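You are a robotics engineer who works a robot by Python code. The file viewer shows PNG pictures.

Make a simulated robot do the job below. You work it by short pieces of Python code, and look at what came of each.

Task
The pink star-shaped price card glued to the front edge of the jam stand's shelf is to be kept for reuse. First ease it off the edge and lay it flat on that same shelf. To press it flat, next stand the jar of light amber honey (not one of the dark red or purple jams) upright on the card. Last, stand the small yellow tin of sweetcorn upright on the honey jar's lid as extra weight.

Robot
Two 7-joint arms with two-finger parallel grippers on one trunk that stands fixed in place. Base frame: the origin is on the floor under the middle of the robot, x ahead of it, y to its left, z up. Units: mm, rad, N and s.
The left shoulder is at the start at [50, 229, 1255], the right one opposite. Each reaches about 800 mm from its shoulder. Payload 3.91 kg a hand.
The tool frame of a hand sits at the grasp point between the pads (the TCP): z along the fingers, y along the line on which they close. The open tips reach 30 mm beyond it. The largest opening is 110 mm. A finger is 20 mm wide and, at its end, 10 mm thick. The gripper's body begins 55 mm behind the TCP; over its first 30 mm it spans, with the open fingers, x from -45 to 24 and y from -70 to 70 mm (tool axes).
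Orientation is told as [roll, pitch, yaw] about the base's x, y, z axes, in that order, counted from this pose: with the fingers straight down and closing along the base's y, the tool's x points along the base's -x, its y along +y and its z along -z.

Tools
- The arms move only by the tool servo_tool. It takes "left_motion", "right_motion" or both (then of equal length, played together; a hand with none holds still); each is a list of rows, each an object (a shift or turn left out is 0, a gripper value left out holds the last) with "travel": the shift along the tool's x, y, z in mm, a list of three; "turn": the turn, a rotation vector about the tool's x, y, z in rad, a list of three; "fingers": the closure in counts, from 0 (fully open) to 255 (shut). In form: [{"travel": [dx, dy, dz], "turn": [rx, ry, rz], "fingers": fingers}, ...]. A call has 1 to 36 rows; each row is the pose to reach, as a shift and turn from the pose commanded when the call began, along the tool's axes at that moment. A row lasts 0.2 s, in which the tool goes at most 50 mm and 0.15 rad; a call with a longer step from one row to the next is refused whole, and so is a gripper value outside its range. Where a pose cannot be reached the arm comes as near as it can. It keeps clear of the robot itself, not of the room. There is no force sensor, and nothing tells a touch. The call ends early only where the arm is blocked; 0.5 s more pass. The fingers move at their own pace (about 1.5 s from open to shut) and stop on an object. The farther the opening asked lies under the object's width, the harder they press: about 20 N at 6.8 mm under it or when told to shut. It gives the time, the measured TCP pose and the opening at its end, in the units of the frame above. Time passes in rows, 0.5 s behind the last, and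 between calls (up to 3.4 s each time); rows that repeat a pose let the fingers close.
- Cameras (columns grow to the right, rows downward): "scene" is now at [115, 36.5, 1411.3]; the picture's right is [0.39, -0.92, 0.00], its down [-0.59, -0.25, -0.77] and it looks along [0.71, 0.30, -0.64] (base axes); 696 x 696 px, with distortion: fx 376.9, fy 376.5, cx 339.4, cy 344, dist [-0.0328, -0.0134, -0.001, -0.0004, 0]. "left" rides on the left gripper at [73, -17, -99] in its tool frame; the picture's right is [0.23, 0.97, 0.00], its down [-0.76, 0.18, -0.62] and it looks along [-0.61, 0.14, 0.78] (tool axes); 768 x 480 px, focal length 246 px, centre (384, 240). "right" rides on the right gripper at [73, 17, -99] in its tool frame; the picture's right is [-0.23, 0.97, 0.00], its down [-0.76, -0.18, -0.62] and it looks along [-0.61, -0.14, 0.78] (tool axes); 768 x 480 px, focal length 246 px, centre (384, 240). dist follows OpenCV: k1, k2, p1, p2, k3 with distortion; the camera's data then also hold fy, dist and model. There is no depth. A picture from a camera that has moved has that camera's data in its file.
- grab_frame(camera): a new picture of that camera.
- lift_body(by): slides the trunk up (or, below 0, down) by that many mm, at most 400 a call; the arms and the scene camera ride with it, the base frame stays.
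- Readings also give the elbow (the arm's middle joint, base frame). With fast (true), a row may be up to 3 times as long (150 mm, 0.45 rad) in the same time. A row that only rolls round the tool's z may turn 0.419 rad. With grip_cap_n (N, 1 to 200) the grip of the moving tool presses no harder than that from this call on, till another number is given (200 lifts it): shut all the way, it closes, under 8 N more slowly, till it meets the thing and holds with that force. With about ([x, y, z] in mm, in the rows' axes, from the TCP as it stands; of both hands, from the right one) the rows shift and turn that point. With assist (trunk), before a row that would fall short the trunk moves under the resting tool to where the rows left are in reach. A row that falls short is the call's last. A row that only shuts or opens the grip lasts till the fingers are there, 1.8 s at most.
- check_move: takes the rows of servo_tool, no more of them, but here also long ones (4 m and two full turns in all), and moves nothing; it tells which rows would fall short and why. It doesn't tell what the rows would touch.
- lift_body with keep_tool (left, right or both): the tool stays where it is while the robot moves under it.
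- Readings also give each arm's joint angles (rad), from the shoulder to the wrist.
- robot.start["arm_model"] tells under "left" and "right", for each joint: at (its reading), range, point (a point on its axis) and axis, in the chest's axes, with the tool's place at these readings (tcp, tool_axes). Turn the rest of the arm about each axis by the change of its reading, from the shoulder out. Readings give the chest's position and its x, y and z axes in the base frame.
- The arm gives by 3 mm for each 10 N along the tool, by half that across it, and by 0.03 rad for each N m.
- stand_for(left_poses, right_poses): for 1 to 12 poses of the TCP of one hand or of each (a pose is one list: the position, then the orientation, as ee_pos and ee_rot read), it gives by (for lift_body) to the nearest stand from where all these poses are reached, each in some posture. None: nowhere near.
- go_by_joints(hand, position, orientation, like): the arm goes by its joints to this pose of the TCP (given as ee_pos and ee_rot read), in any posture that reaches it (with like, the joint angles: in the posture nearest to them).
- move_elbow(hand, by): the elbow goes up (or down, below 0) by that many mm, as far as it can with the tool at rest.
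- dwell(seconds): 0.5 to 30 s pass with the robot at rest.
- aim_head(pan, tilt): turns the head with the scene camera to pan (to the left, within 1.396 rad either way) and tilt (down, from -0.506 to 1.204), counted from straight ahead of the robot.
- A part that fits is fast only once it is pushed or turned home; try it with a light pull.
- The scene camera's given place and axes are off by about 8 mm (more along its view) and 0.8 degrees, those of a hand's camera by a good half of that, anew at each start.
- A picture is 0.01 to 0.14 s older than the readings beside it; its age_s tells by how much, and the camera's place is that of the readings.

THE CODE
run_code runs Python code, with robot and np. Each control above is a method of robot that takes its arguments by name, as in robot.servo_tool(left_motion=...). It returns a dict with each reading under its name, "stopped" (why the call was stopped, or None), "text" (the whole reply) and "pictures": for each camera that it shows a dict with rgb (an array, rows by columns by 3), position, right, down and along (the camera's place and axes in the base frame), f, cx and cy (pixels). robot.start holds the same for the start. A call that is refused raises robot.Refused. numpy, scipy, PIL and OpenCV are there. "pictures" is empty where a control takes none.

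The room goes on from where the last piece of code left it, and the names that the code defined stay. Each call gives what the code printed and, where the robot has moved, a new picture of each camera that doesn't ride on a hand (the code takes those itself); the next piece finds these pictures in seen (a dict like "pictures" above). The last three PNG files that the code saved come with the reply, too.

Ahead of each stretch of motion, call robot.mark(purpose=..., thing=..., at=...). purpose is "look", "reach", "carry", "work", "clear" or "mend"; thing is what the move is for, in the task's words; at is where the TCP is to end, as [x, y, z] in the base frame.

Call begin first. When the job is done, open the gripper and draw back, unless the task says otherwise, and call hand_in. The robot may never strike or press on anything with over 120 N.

Request:
begin()

```text
The code runs in /workdir/runs/start0.
time_s: 0.0
left_ee_pos: [274.4, 314.4, 1410.0]
left_ee_rot: [0.0, 0.001, 0.001]
left_width: 110.1
left_joint angles: [0.131, 2.313, 0.578, 1.756, -0.623, 1.955, -2.574]
left_elbow: [38.3, 450.6, 1470.5]
right_ee_pos: [286.8, 30.5, 1388.9]
right_ee_rot: [0.001, 0.0, -0.001]
right_width: 110.1
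right_joint angles: [2.299, 0.122, -1.302, 1.478, -0.834, 1.913, -1.548]
right_elbow: [278.5, -246.3, 1468.6]
trunk travel left (down, up): [-475.0, 28.0]
chest position: [-0.4, -0.1, 1256.0]
chest axes: [[1.0, 0.0, 0.0], [0.0, 1.0, 0.0], [0.0, 0.0, 1.0]]
head pan, tilt: [0.403, 0.695]
at 0 s; pictures: scene
```

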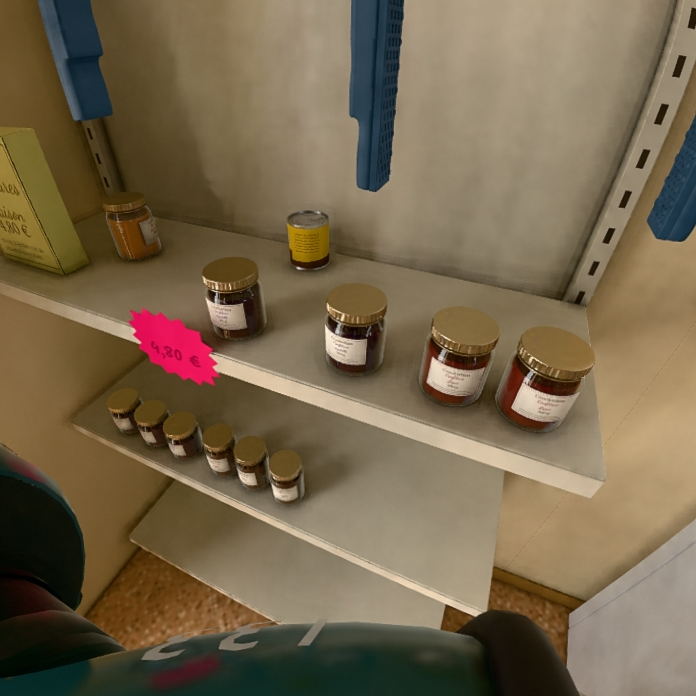

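```python
from PIL import Image
import cv2, json
print(robot.start.keys())
for k,v in robot.start.items():
    if k!='pictures': print(k, v)
P0={}
P0['scene']=robot.start['pictures']['scene']
for c in ['left','right']:
    r=robot.grab_frame(camera=c)
    P0[c]=r['pictures'][c]
    Image.fromarray(P0[c]['rgb']).save(f'{c}0.png')
for c in P0: print(c,{k:v for k,v in P0[c].items() if k!='rgb'})
Image.fromarray(P0['scene']['rgb']).resize((1392,1392),Image.LANCZOS).save('scene0.png')
```

```text
dict_keys(['stopped', 'text', 'time_s', 'left_ee_pos', 'left_ee_rot', 'left_width', 'left_joint angles', 'left_elbow', 'right_ee_pos', 'right_ee_rot', 'right_width', 'right_joint angles', 'right_elbow', 'trunk travel left (down, up)', 'chest position', 'chest axes', 'head pan, tilt', 'pictures', 'arm_model'])
stopped None
text time_s: 0.0
left_ee_pos: [274.4, 314.4, 1410.0]
left_ee_rot: [0.0, 0.001, 0.001]
left_width: 110.1
left_joint angles: [0.131, 2.313, 0.578, 1.756, -0.623, 1.955, -2.574]
left_elbow: [38.3, 450.6, 1470.5]
right_ee_pos: [286.8, 30.5, 1388.9]
right_ee_rot: [0.001, 0.0, -0.001]
right_width: 110.1
right_joint angles: [2.299, 0.122, -1.302, 1.478, -0.834, 1.913, -1.548]
right_elbow: [278.5, -246.3, 1468.6]
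trunk travel left (down, up): [-475.0, 28.0]
chest position: [-0.4, -0.1, 1256.0]
chest axes: [[1.0, 0.0, 0.0], [0.0, 1.0, 0.0], [0.0, 0.0, 1.0]]
head pan, tilt: [0.403, 0.695]
time_s 0.0
left_ee_pos [274.4, 314.4, 1410.0]
left_ee_rot [0.0, 0.001, 0.001]
left_width 110.1
left_joint angles [0.131, 2.313, 0.578, 1.756, -0.623, 1.955, -2.574]
left_elbow [38.3, 450.6, 1470.5]
right_ee_pos [286.8, 30.5, 1388.9]
right_ee_rot [0.001, 0.0, -0.001]
right_width 110.1
right_joint angles [2.299, 0.122, -1.302, 1.478, -0.834, 1.913, -1.548]
right_elbow [278.5, -246.3, 1468.6]
trunk travel left (down, up) [-475.0, 28.0]
chest position [-0.4, -0.1, 1256.0]
chest axes [[1.0, 0.0, 0.0], [0.0, 1.0, 0.0], [0.0, 0.0, 1.0]]
head pan, tilt [0.403, 0.695]
arm_model {'left': {'at': [0.13003, 2.31343, 0.57683, 1.75632, -0.62396, 1.95477, -2.57384], 'range': [[-1.15192, 2.96706], [-0.40143, 2.56563], [-2.56563, 2.56563], [0.03491, 2.51327], [-2.86234, 2.86234], [-2.00713, 2.00713], [-3.00197, 3.00197]], 'point': [[50.0, 164.6, 0.0], [50.0, 229.0, 0.0], [41.8, 297.5, 62.4], [38.4, 450.0, 218.0], [114.6, 415.3, 269.0], [274.1, 313.6, 345.5], [274.1, 313.6, 290.5]], 'axis': [[0.0, -1.0, 0.0], [0.9916, 0.0, 0.1297], [0.0877, -0.7367, -0.6705], [0.6209, 0.5668, -0.5416], [-0.7818, 0.4984, -0.3747], [0.5375, 0.8433, 0.0001], [-0.0001, 0.0, 1.0]], 'slides': [False, False, False, False, False, False, False], 'tcp': [274.1, 313.6, 155.5], 'tool_axes': [[-1.0, -0.0002, -0.0001], [-0.0002, 1.0, 0.0], [0.0001, 0.0, -1.0]]}, 'right': {'at': [2.29877, 0.12287, -1.30184, 1.47794, -0.83514, 1.91306, -1.54881], 'range': [[-1.15192, 2.96706], [-0.40143, 2.56563], [-2.56563, 2.56563], [0.03491, 2.51327], [-2.86234, 2.86234], [-2.00713, 2.00713], [-3.00197, 3.00197]], 'point': [[50.0, -164.6, 0.0], [50.0, -229.0, 0.0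], [118.9, -240.4, 61.4], [277.9, -247.8, 210.3], [290.9, -161.7, 255.2], [286.9, 30.3, 324.0], [286.9, 30.4, 269.0]], 'axis': [[0.0, -1.0, 0.0], [0.6654, 0.0, -0.7465], [0.7409, -0.1225, 0.6604], [-0.6658, -0.2637, 0.698], [-0.0196, 0.9413, 0.3369], [-0.9998, -0.0208, -0.0001], [0.0, 0.0014, -1.0]], 'slides': [False, False, False, False, False, False, False], 'tcp': [286.9, 30.6, 134.0], 'tool_axes': [[-1.0, 0.0013, 0.0], [0.0013, 1.0, 0.0014], [0.0, 0.0014, -1.0]]}}
scene {'position': array([ 115. ,   36.5, 1411.3]), 'right': array([ 0.392, -0.92 ,  0.   ]), 'down': array([-0.5884, -0.2507, -0.7687]), 'along': array([ 0.7072,  0.3013, -0.6396]), 'f': 376.9, 'cx': 339.4, 'cy': 344.0, 'fy': 376.5, 'dist': array([-0.0328, -0.0134, -0.001 , -0.0004,  0.    ]), 'model': 'radial', 'age_s': 0.024}
left {'position': array([ 200.8,  296. , 1508.7]), 'right': array([-2.269e-01,  9.739e-01,  4.000e-04]), 'down': array([0.7621, 0.1773, 0.6227]), 'along': array([ 0.6064,  0.1417, -0.7825]), 'f': 246.3, 'cx': 384.0, 'cy': 240.0, 'age_s': 0.033}
right {'position': array([ 214.4,   47.4, 1490.4]), 'right': array([0.2288, 0.9735, 0.002 ]), 'down': array([ 0.761 , -0.1801,  0.6233]), 'along': array([ 0.6071, -0.1411, -0.782 ]), 'f': 246.3, 'cx': 384.0, 'cy': 240.0, 'age_s': 0.028}
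at 0 s; pictures: left0.png, right0.png, scene0.png
```

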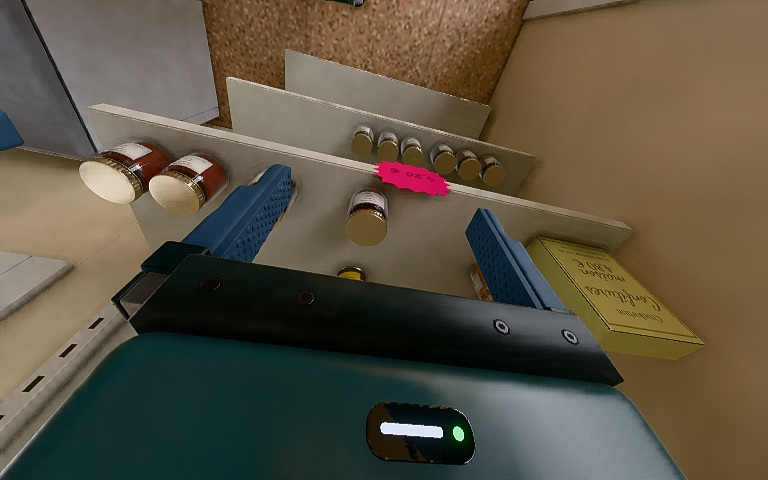

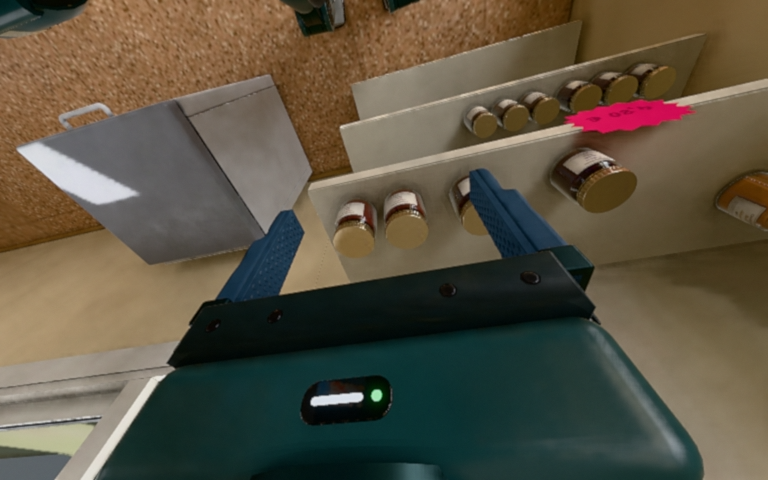

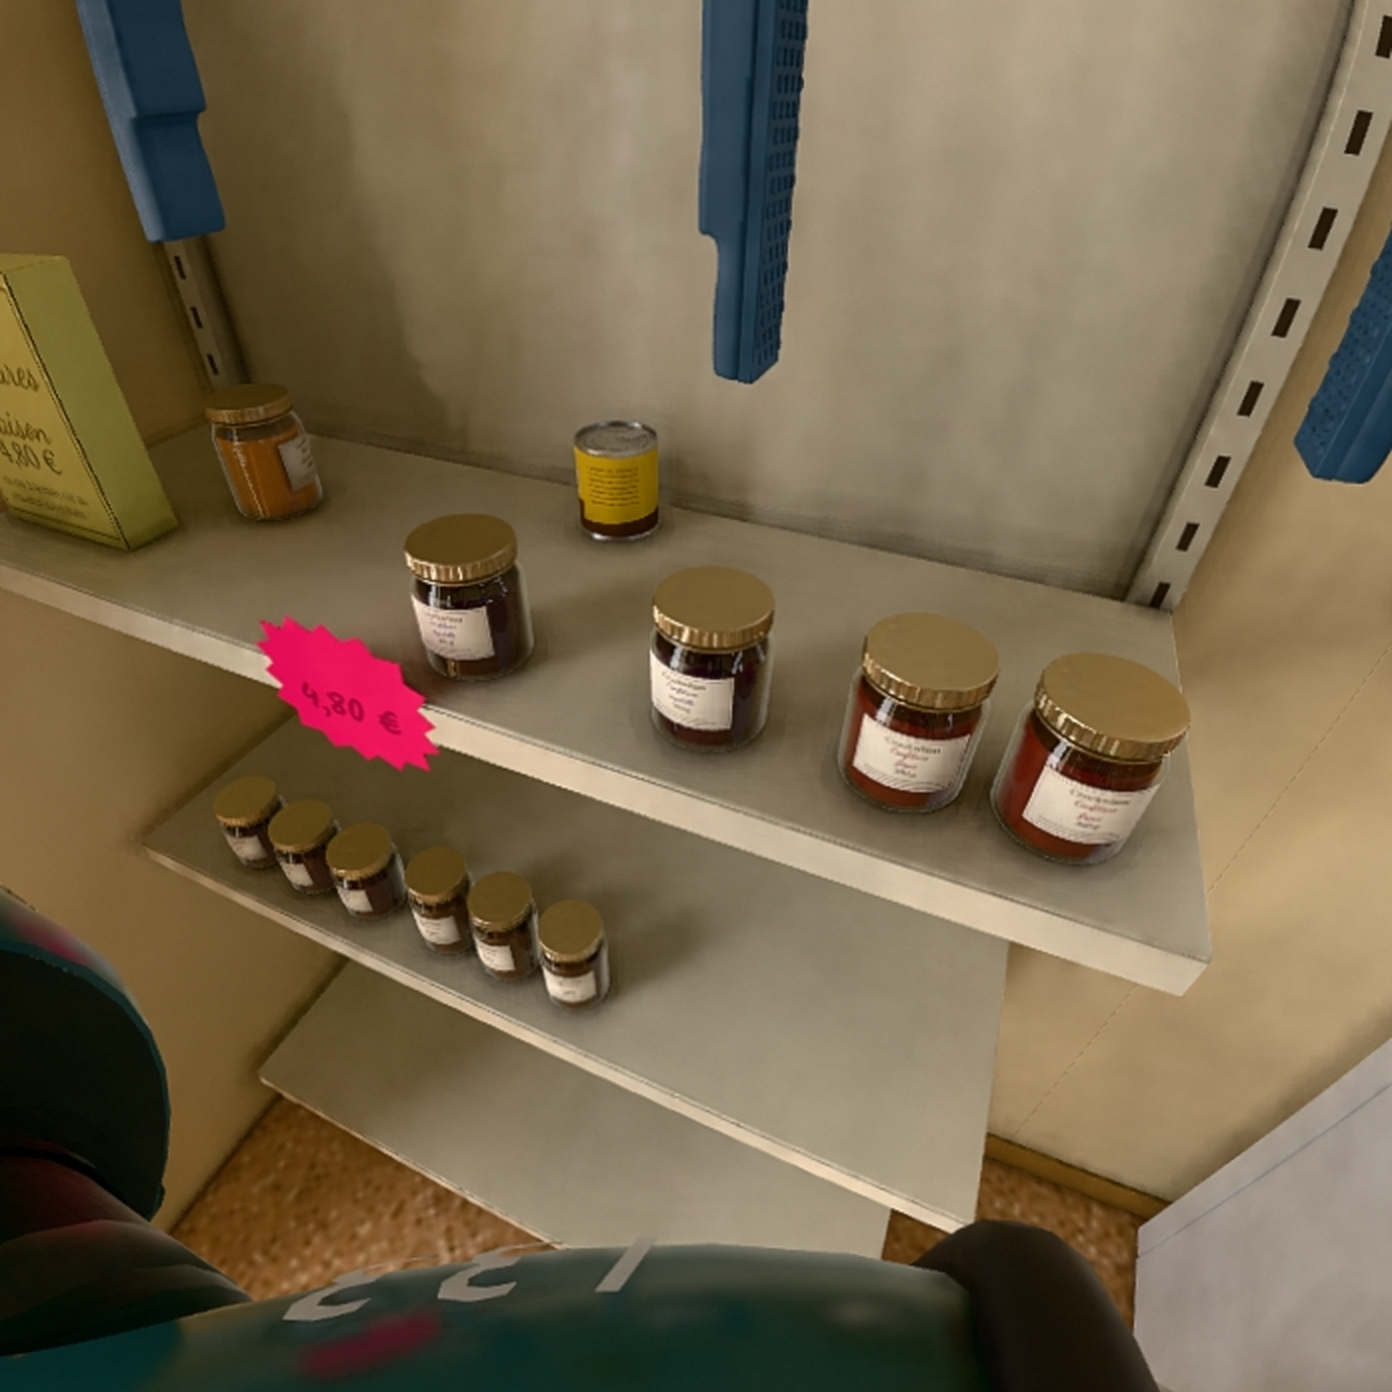

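```python
def ray(c,u,v):
    if 'dist' in c and c['dist'] is not None:
        K=np.array([[c['f'],0,c['cx']],[0,c.get('fy',c['f']),c['cy']],[0,0,1]])
        x,y=cv2.undistortPoints(np.array([[[u,v]]],float),K,np.array(c['dist'],float))[0,0]
    else:
        x=(u-c['cx'])/c['f']; y=(v-c['cy'])/c['f']
    d=np.array(c['along'])+x*np.array(c['right'])+y*np.array(c['down'])
    return np.array(c['position'],float), d/np.linalg.norm(d)
def proj(c,p):
    q=np.array(p,float)-np.array(c['position'])
    X=np.array([q@c['right'],q@c['down'],q@c['along']])
    x,y=X[0]/X[2],X[1]/X[2]
    if 'dist' in c and c['dist'] is not None:
        k1,k2,p1,p2,k3=c['dist']; r2=x*x+y*y; s=1+k1*r2+k2*r2*r2+k3*r2**3
        x,y=x*s+2*p1*x*y+p2*(r2+2*x*x), y*s+p1*(r2+2*y*y)+2*p2*x*y
    return np.array([c['cx']+c['f']*x, c['cy']+c.get('fy',c['f'])*y])
def tri(obs):
    A=np.zeros((3,3));b=np.zeros(3);R=[]
    for c,u,v in obs:
        o,d=ray(c,u,v);M=np.eye(3)-np.outer(d,d);A+=M;b+=M@o;R.append((o,M))
    p=np.linalg.solve(A,b)
    return p.round(1),[round(float(np.linalg.norm(M@(p-o))),1) for o,M in R]
def hit(c,u,v,ax,val):
    o,d=ray(c,u,v);return (o+d*(val-o[ax])/d[ax]).round(1)
from PIL import ImageDraw
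def crop(c,box,s,name,pts=None,step=20):
    im=Image.fromarray(c['rgb']).crop(box).resize(((box[2]-box[0])*s,(box[3]-box[1])*s),Image.BICUBIC)
    d=ImageDraw.Draw(im)
    for u in range((box[0]//step+1)*step,box[2],step):
        x=(u-box[0]+.5)*s; d.line([x,0,x,8],fill='cyan'); d.text((x+2,8),str(u),fill='cyan')
    for v in range((box[1]//step+1)*step,box[3],step):
        y=(v-box[1]+.5)*s; d.line([0,y,8,y],fill='cyan'); d.text((10,y-4),str(v),fill='cyan')
    for p in (pts if pts is not None else []):
        q=proj(c,p) if len(p)==3 else p
        x=(q[0]-box[0]+.5)*s;y=(q[1]-box[1]+.5)*s; d.ellipse([x-2,y-2,x+2,y+2],fill='lime')
    im.save(name)
crop(P0['scene'],(90,180,350,400),5,'a.png')
crop(P0['left'],(320,130,520,310),6,'b.png')
crop(P0['right'],(528,60,768,250),5,'c.png')
```

```text
at 0 s; pictures: a.png, b.png, c.png
```

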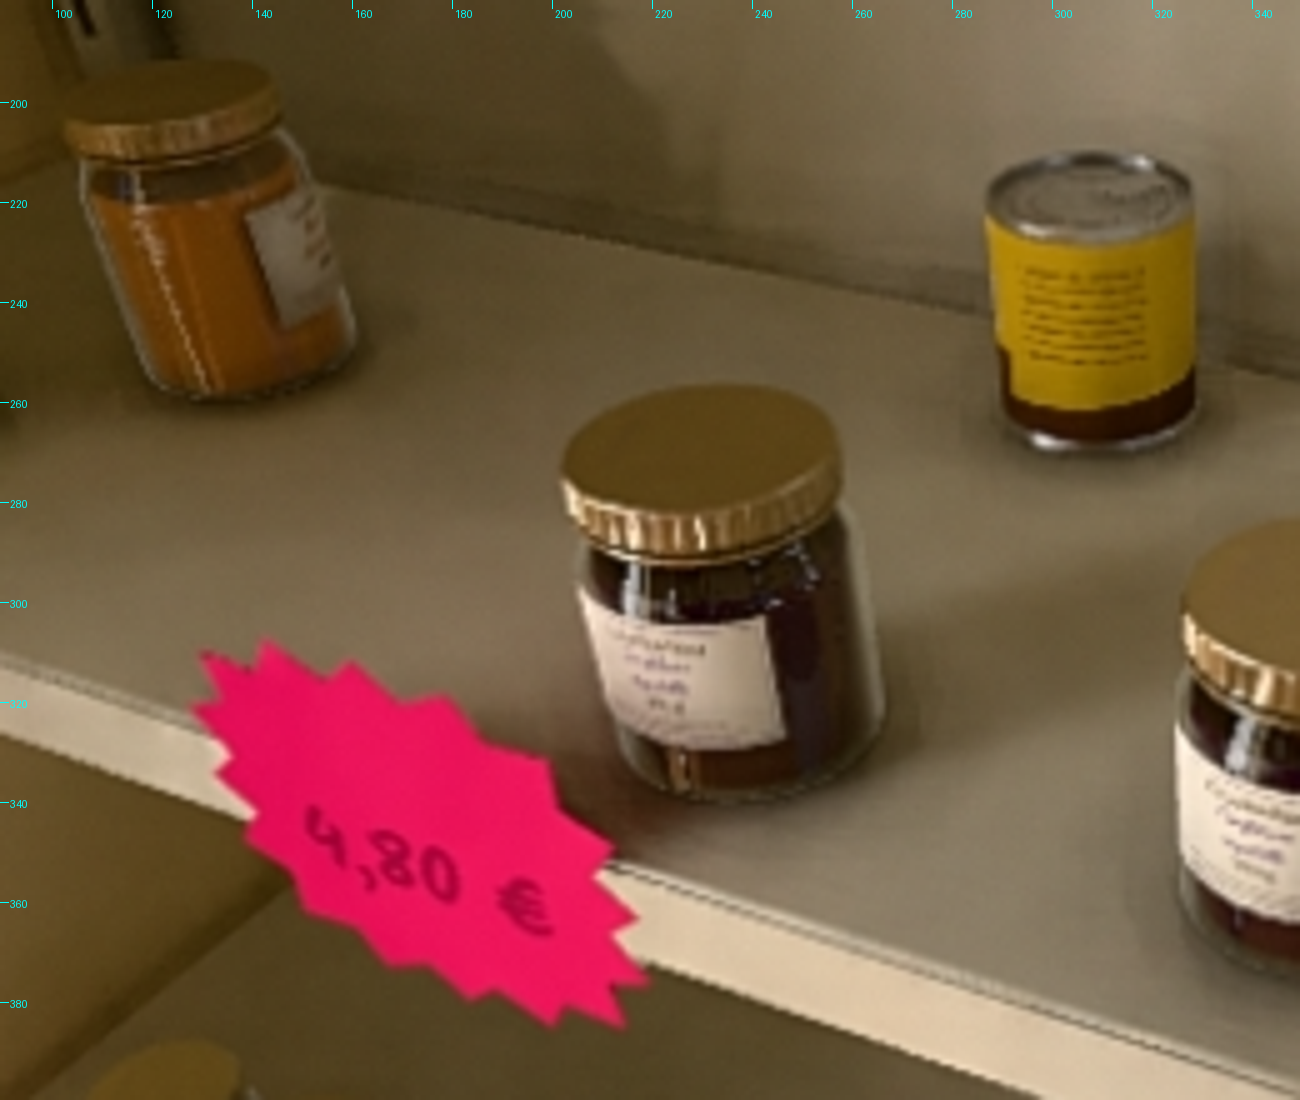

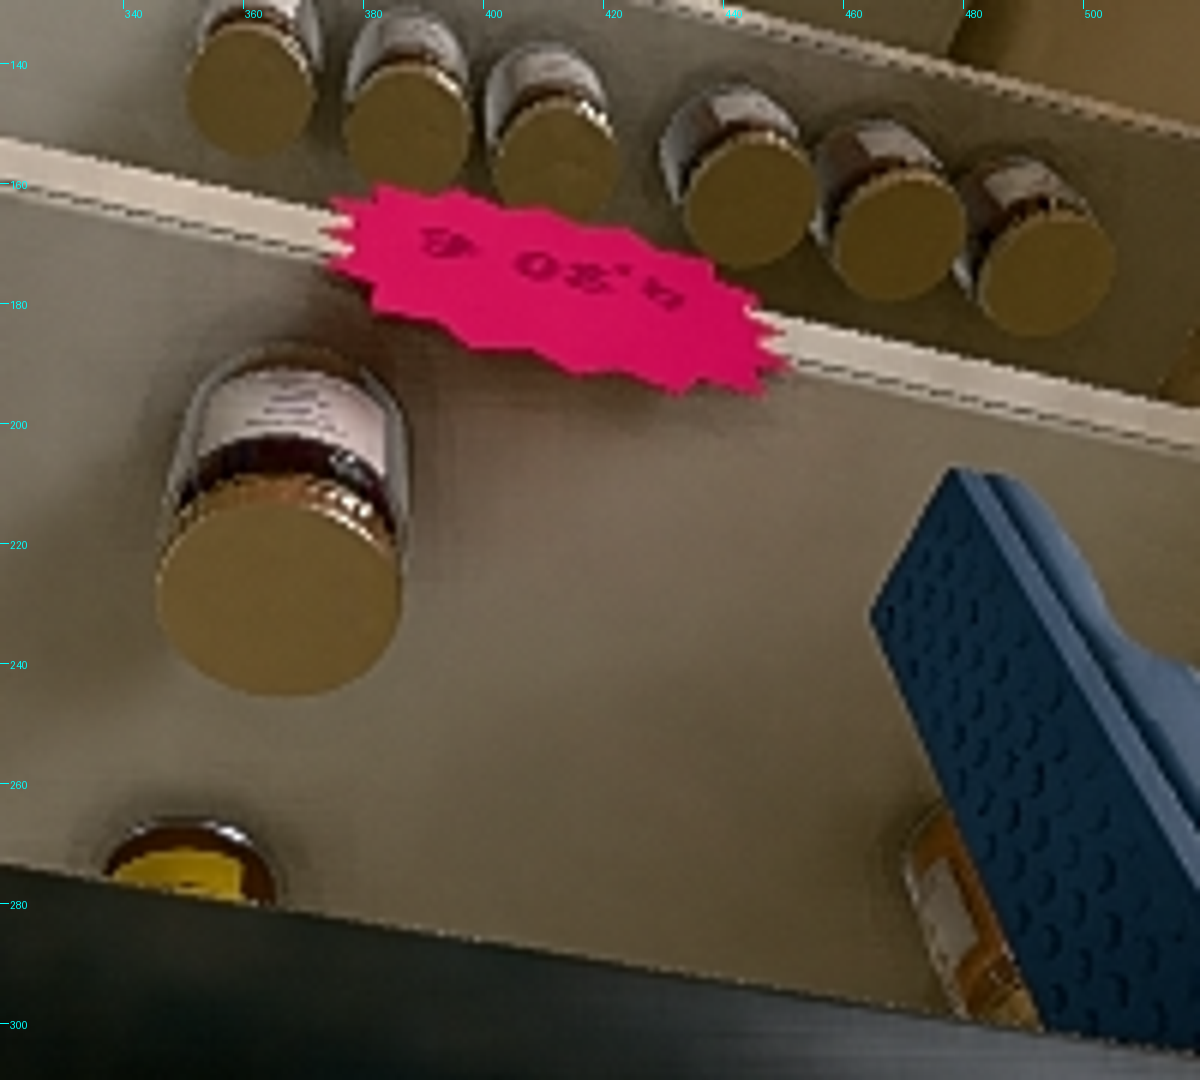

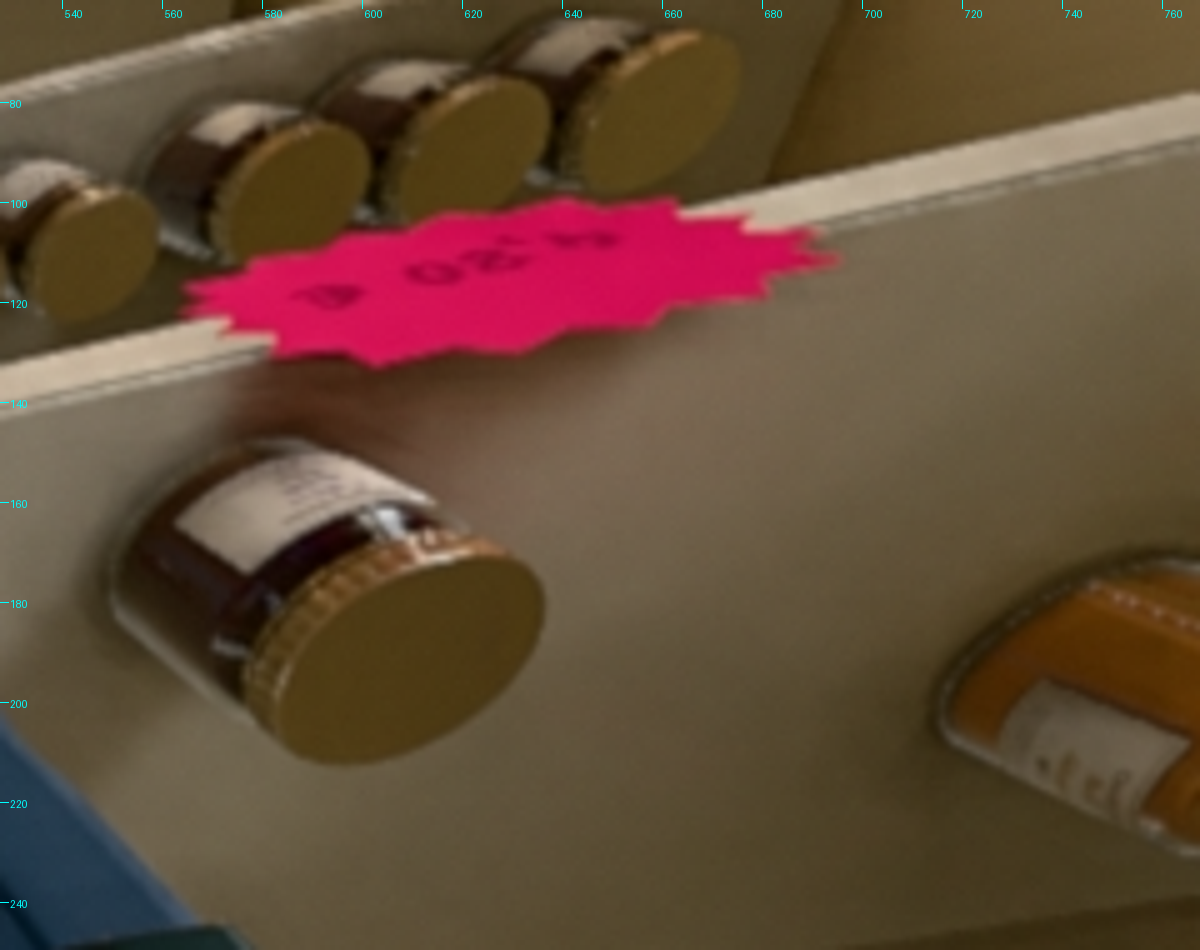

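```python
S,L,R=P0['scene'],P0['left'],P0['right']
def un(pts,box,s): return [(box[0]+x/s-.5,box[1]+y/s-.5) for x,y in pts]
ts=un([(265,640),(200,651),(190,708),(214,773),(245,836),(303,910),(386,965),(470,1000),(553,1027),(626,1028),(650,983),(638,918),(614,848),(547,760),(447,697),(352,660)],(90,180),5)
tl=un([(766,396),(790,361),(786,331),(757,296),(710,260),(630,229),(545,208),(457,188),(378,183),(328,200),(320,230),(326,266),(372,310),(470,348),(575,375),(675,394)],(320,130),6)
tr=un([(841,260),(822,229),(750,214),(677,199),(567,197),(447,213),(344,233),(248,260),(186,288),(180,316),(217,334),(272,357),(376,367),(522,353),(655,325),(768,297)],(528,60),5)
best=[]
for a in range(-2,3):
  for b in range(-2,3):
    res=[tri([(S,*ts[i]),(L,*tl[(i+a)%16]),(R,*tr[(i+b)%16])]) for i in range(16)]
    best.append((np.mean([np.sum(np.square(r[1])) for r in res]),a,b))
print(sorted(best)[:4])
_,a,b=sorted(best)[0]
for i in range(16): print(i,tri([(S,*ts[i]),(L,*tl[(i+a)%16]),(R,*tr[(i+b)%16])]), tri([(L,*tl[(i+a)%16]),(R,*tr[(i+b)%16])]))
print('jam lid',tri([(S,*un([(700,449)],(90,180),5)[0]),(L,*un([(279,597)],(320,130),6)[0]),(R,*un([(410,658)],(528,60),5)[0])]))
crop(S,(480,280,640,520),5,'a.png')
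crop(L,(60,80,260,240),6,'b.png')
crop(R,(290,140,500,290),6,'c.png')
```

```text
[(np.float64(88.89750000000001), -1, -1), (np.float64(165.92749999999998), 0, -1), (np.float64(192.01), -2, -1), (np.float64(259.004375), -2, -2)]
0 (array([ 378.1,  417.4, 1140.1]), [5.0, 3.4, 6.1]) (array([ 384.1,  424.5, 1124.6]), [1.6, 1.6])
1 (array([ 378.9,  446.9, 1127.3]), [5.8, 3.8, 7.1]) (array([ 386.1,  457.3, 1107.7]), [1.2, 1.2])
2 (array([ 376.3,  457.6, 1107.7]), [5.5, 4.5, 6.8]) (array([ 383. ,  467.8, 1088.4]), [2.3, 2.3])
3 (array([ 378.1,  462.5, 1081.9]), [5.9, 4.8, 7.4]) (array([ 385.3,  473.9, 1059.8]), [2.3, 2.3])
4 (array([ 375.6,  456.3, 1063.5]), [5.5, 4.1, 7.0]) (array([ 382.2,  466.1, 1042.7]), [2.1, 2.1])
5 (array([ 376.5,  445.3, 1038.1]), [5.7, 3.8, 7.3]) (array([ 383.4,  454.7, 1016. ]), [1.9, 1.9])
6 (array([ 377.1,  419.1, 1025.2]), [5.9, 3.9, 7.5]) (array([ 384. ,  427.1, 1002.6]), [2.0, 2.0])
7 (array([ 377.5,  389.3, 1022. ]), [5.9, 3.7, 7.4]) (array([384.1, 396.1, 999.6]), [1.6, 1.6])
8 (array([ 377.6,  358.5, 1023.5]), [6.1, 4.1, 7.7]) (array([ 384.3,  363.7, 1001.3]), [2.3, 2.3])
9 (array([ 378.2,  331.7, 1034.2]), [5.3, 4.1, 6.6]) (array([ 383.7,  335.2, 1015.7]), [2.4, 2.4])
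10 (array([ 377.4,  316.1, 1059.2]), [5.2, 3.6, 6.5]) (array([ 382.8,  318.6, 1042.9]), [2.3, 2.3])
11 (array([ 377.4,  314.4, 1082.7]), [5.2, 3.3, 6.4]) (array([ 382.8,  316.9, 1066.8]), [1.7, 1.7])
12 (array([ 378.9,  317.4, 1104.5]), [4.9, 3.3, 6.0]) (array([ 384. ,  319.8, 1090.4]), [2.0, 2.0])
13 (array([ 378.5,  330.9, 1128. ]), [5.1, 3.5, 6.2]) (array([ 384. ,  334. , 1113.7]), [2.0, 2.0])
14 (array([ 378.2,  358.5, 1139.6]), [4.5, 3.6, 5.5]) (array([ 383. ,  362.3, 1126.9]), [2.1, 2.1])
15 (array([ 377.9,  388. , 1142.4]), [4.5, 3.4, 5.4]) (array([ 382.8,  393.2, 1129.1]), [1.7, 1.7])
jam lid (array([ 440.1,  319.4, 1184.1]), [4.3, 3.3, 4.6])
at 0 s; pictures: a.png, b.png, c.png
```

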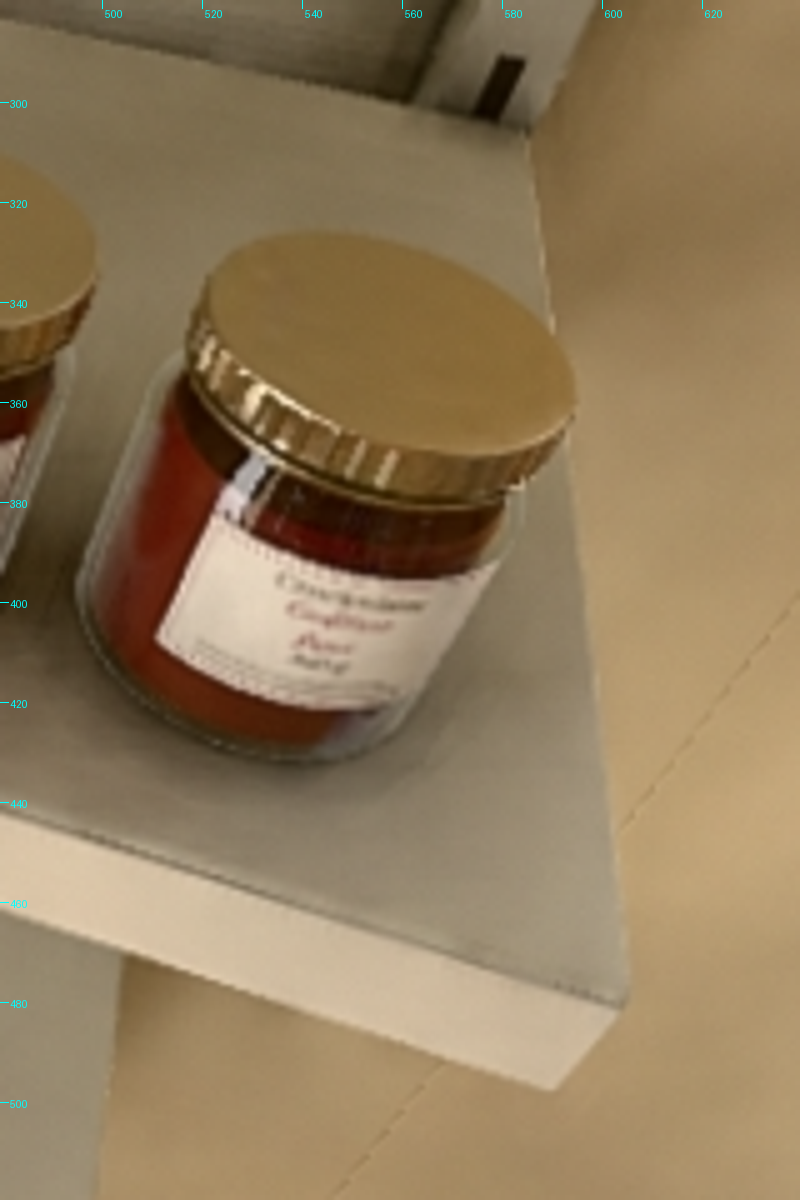

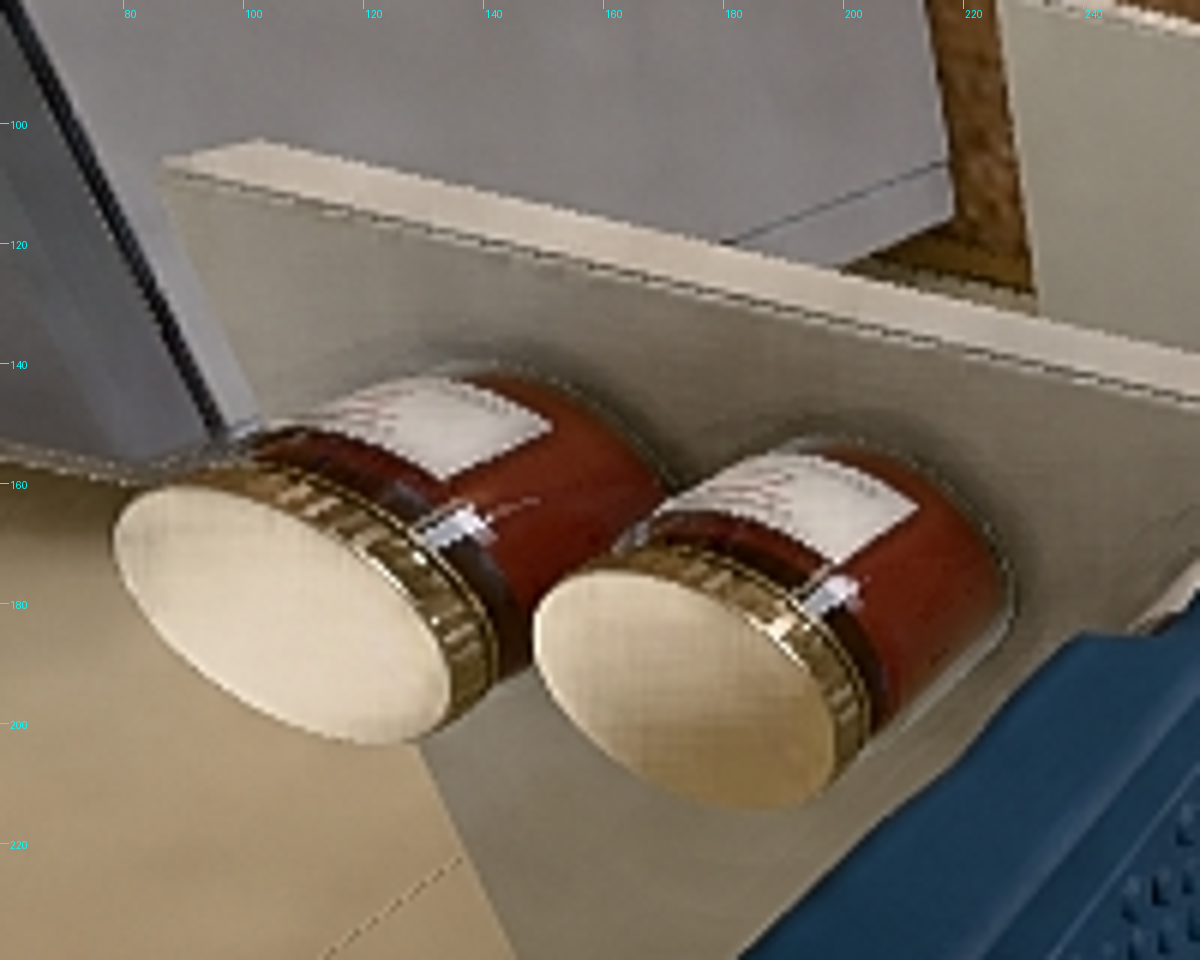

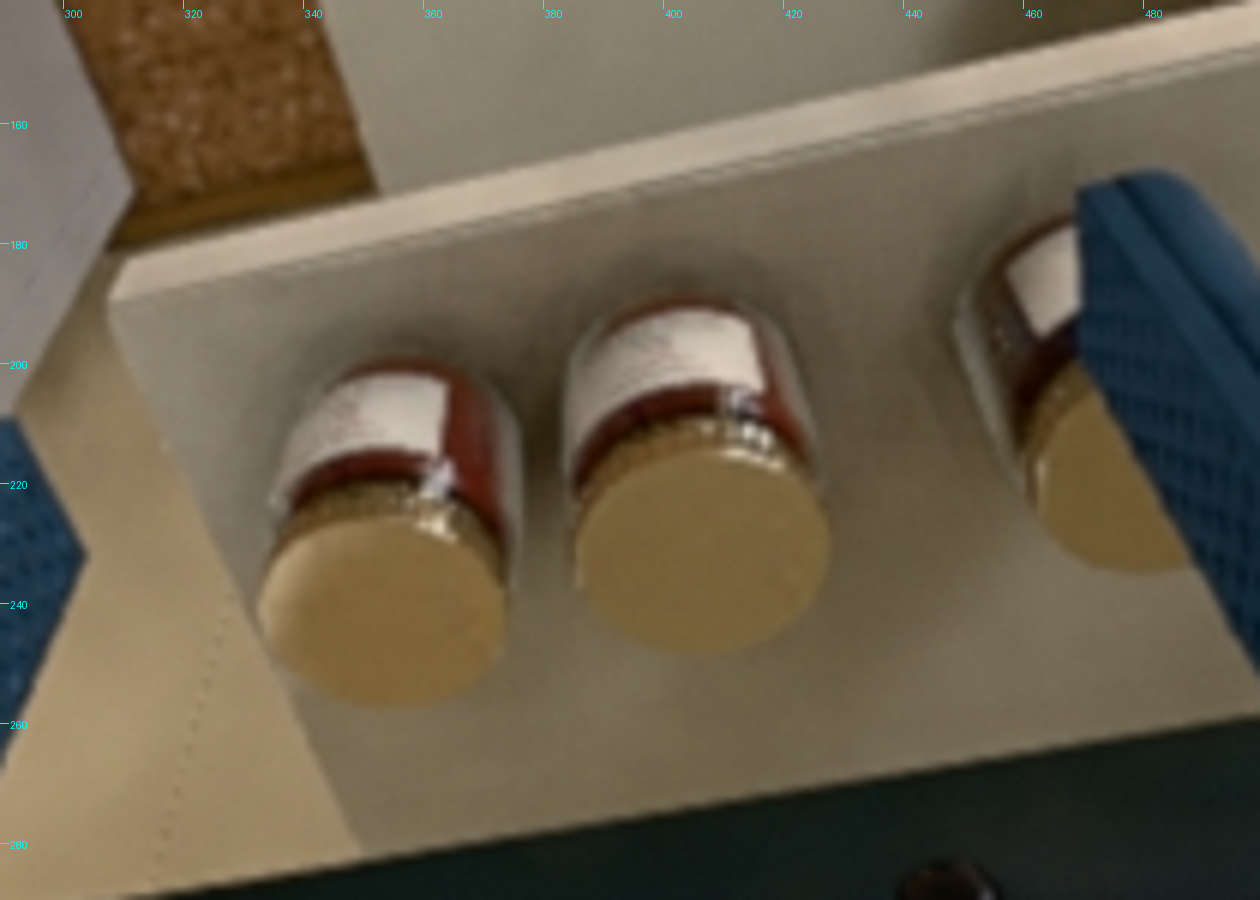

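```python
crop(S,(0,110,180,330),6,'a.png')
crop(L,(460,140,720,370),5,'b.png')
crop(S,(60,370,330,560),5,'c.png')
```

```text
at 0 s; pictures: a.png, b.png, c.png
```

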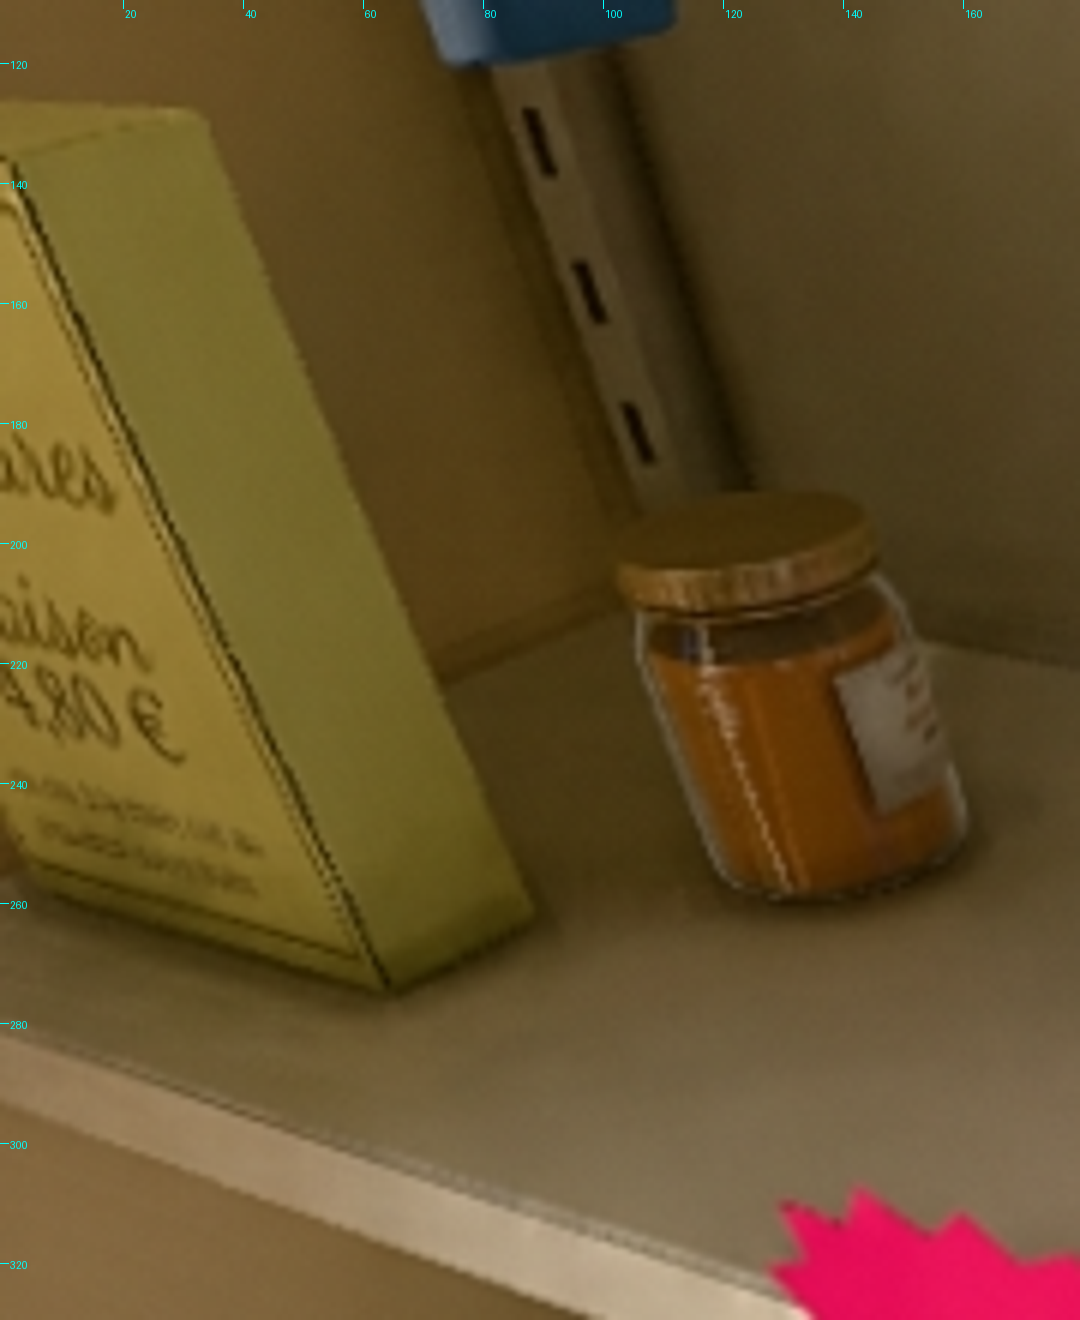

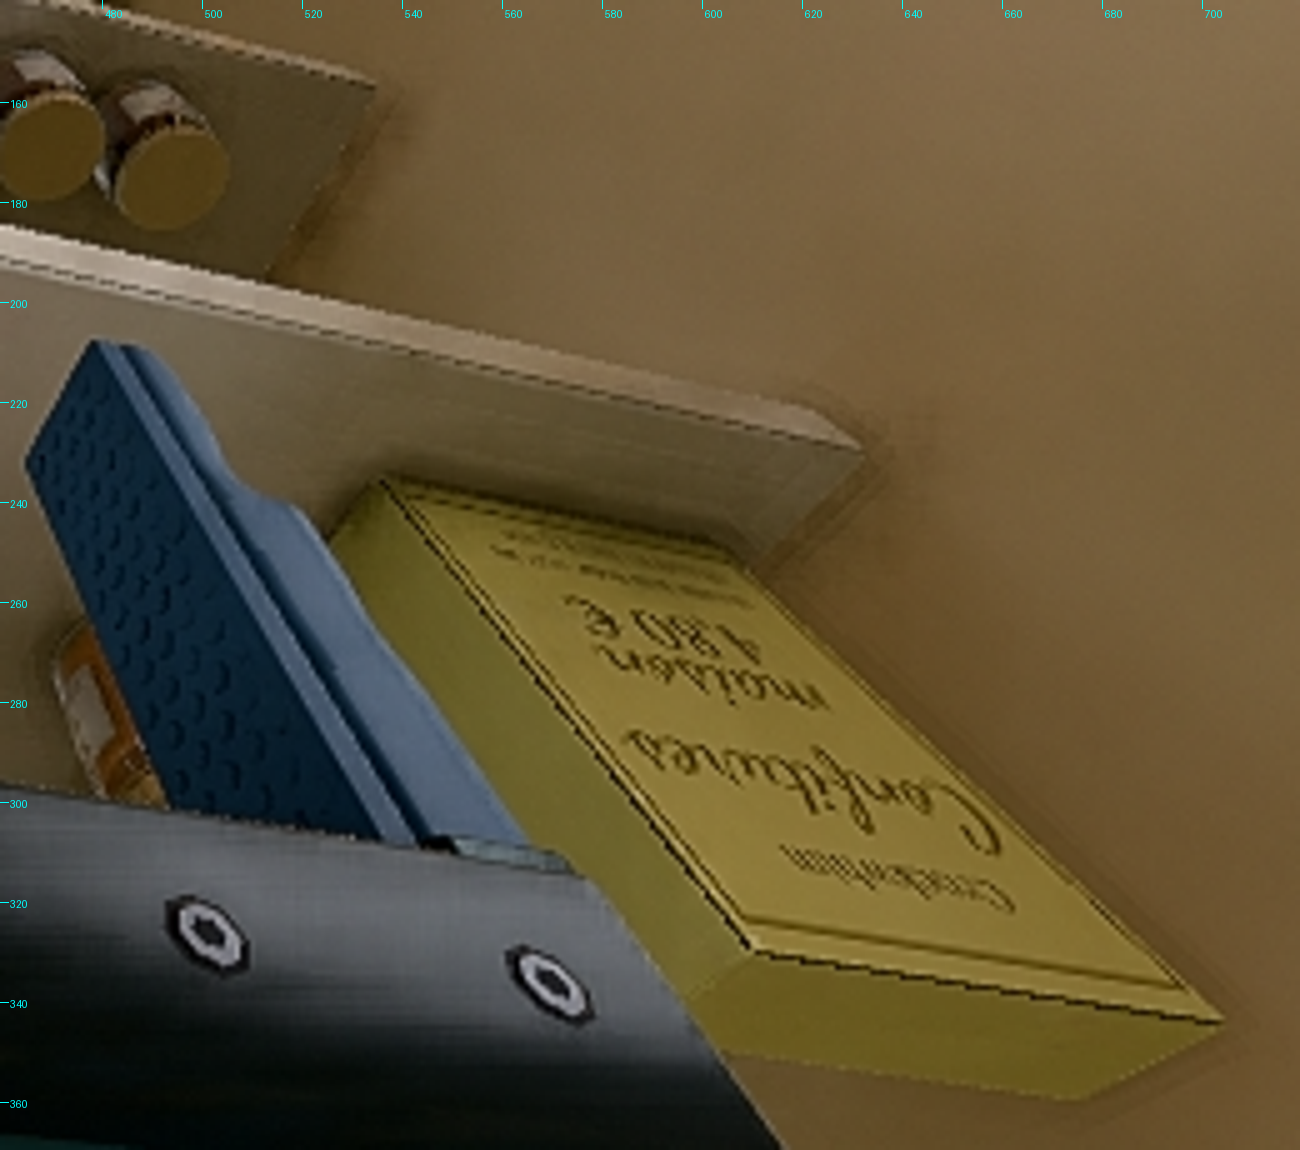

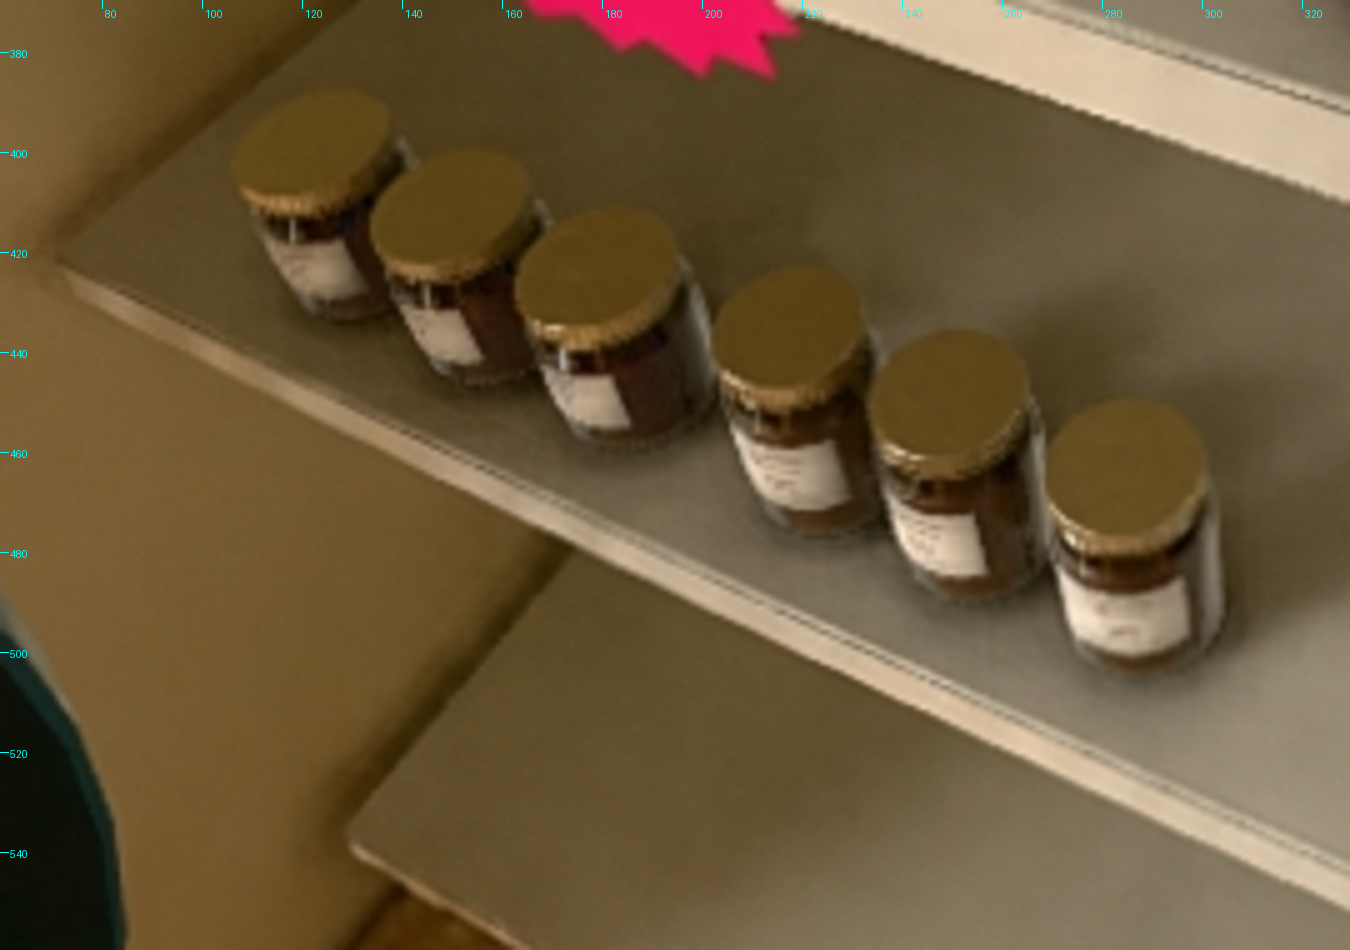

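```python
crop(L,(215,35,545,200),4,'a.png')
crop(R,(330,10,720,150),4,'b.png')
crop(S,(270,180,520,420),5,'c.png')
```

```text
at 0 s; pictures: a.png, b.png, c.png
```

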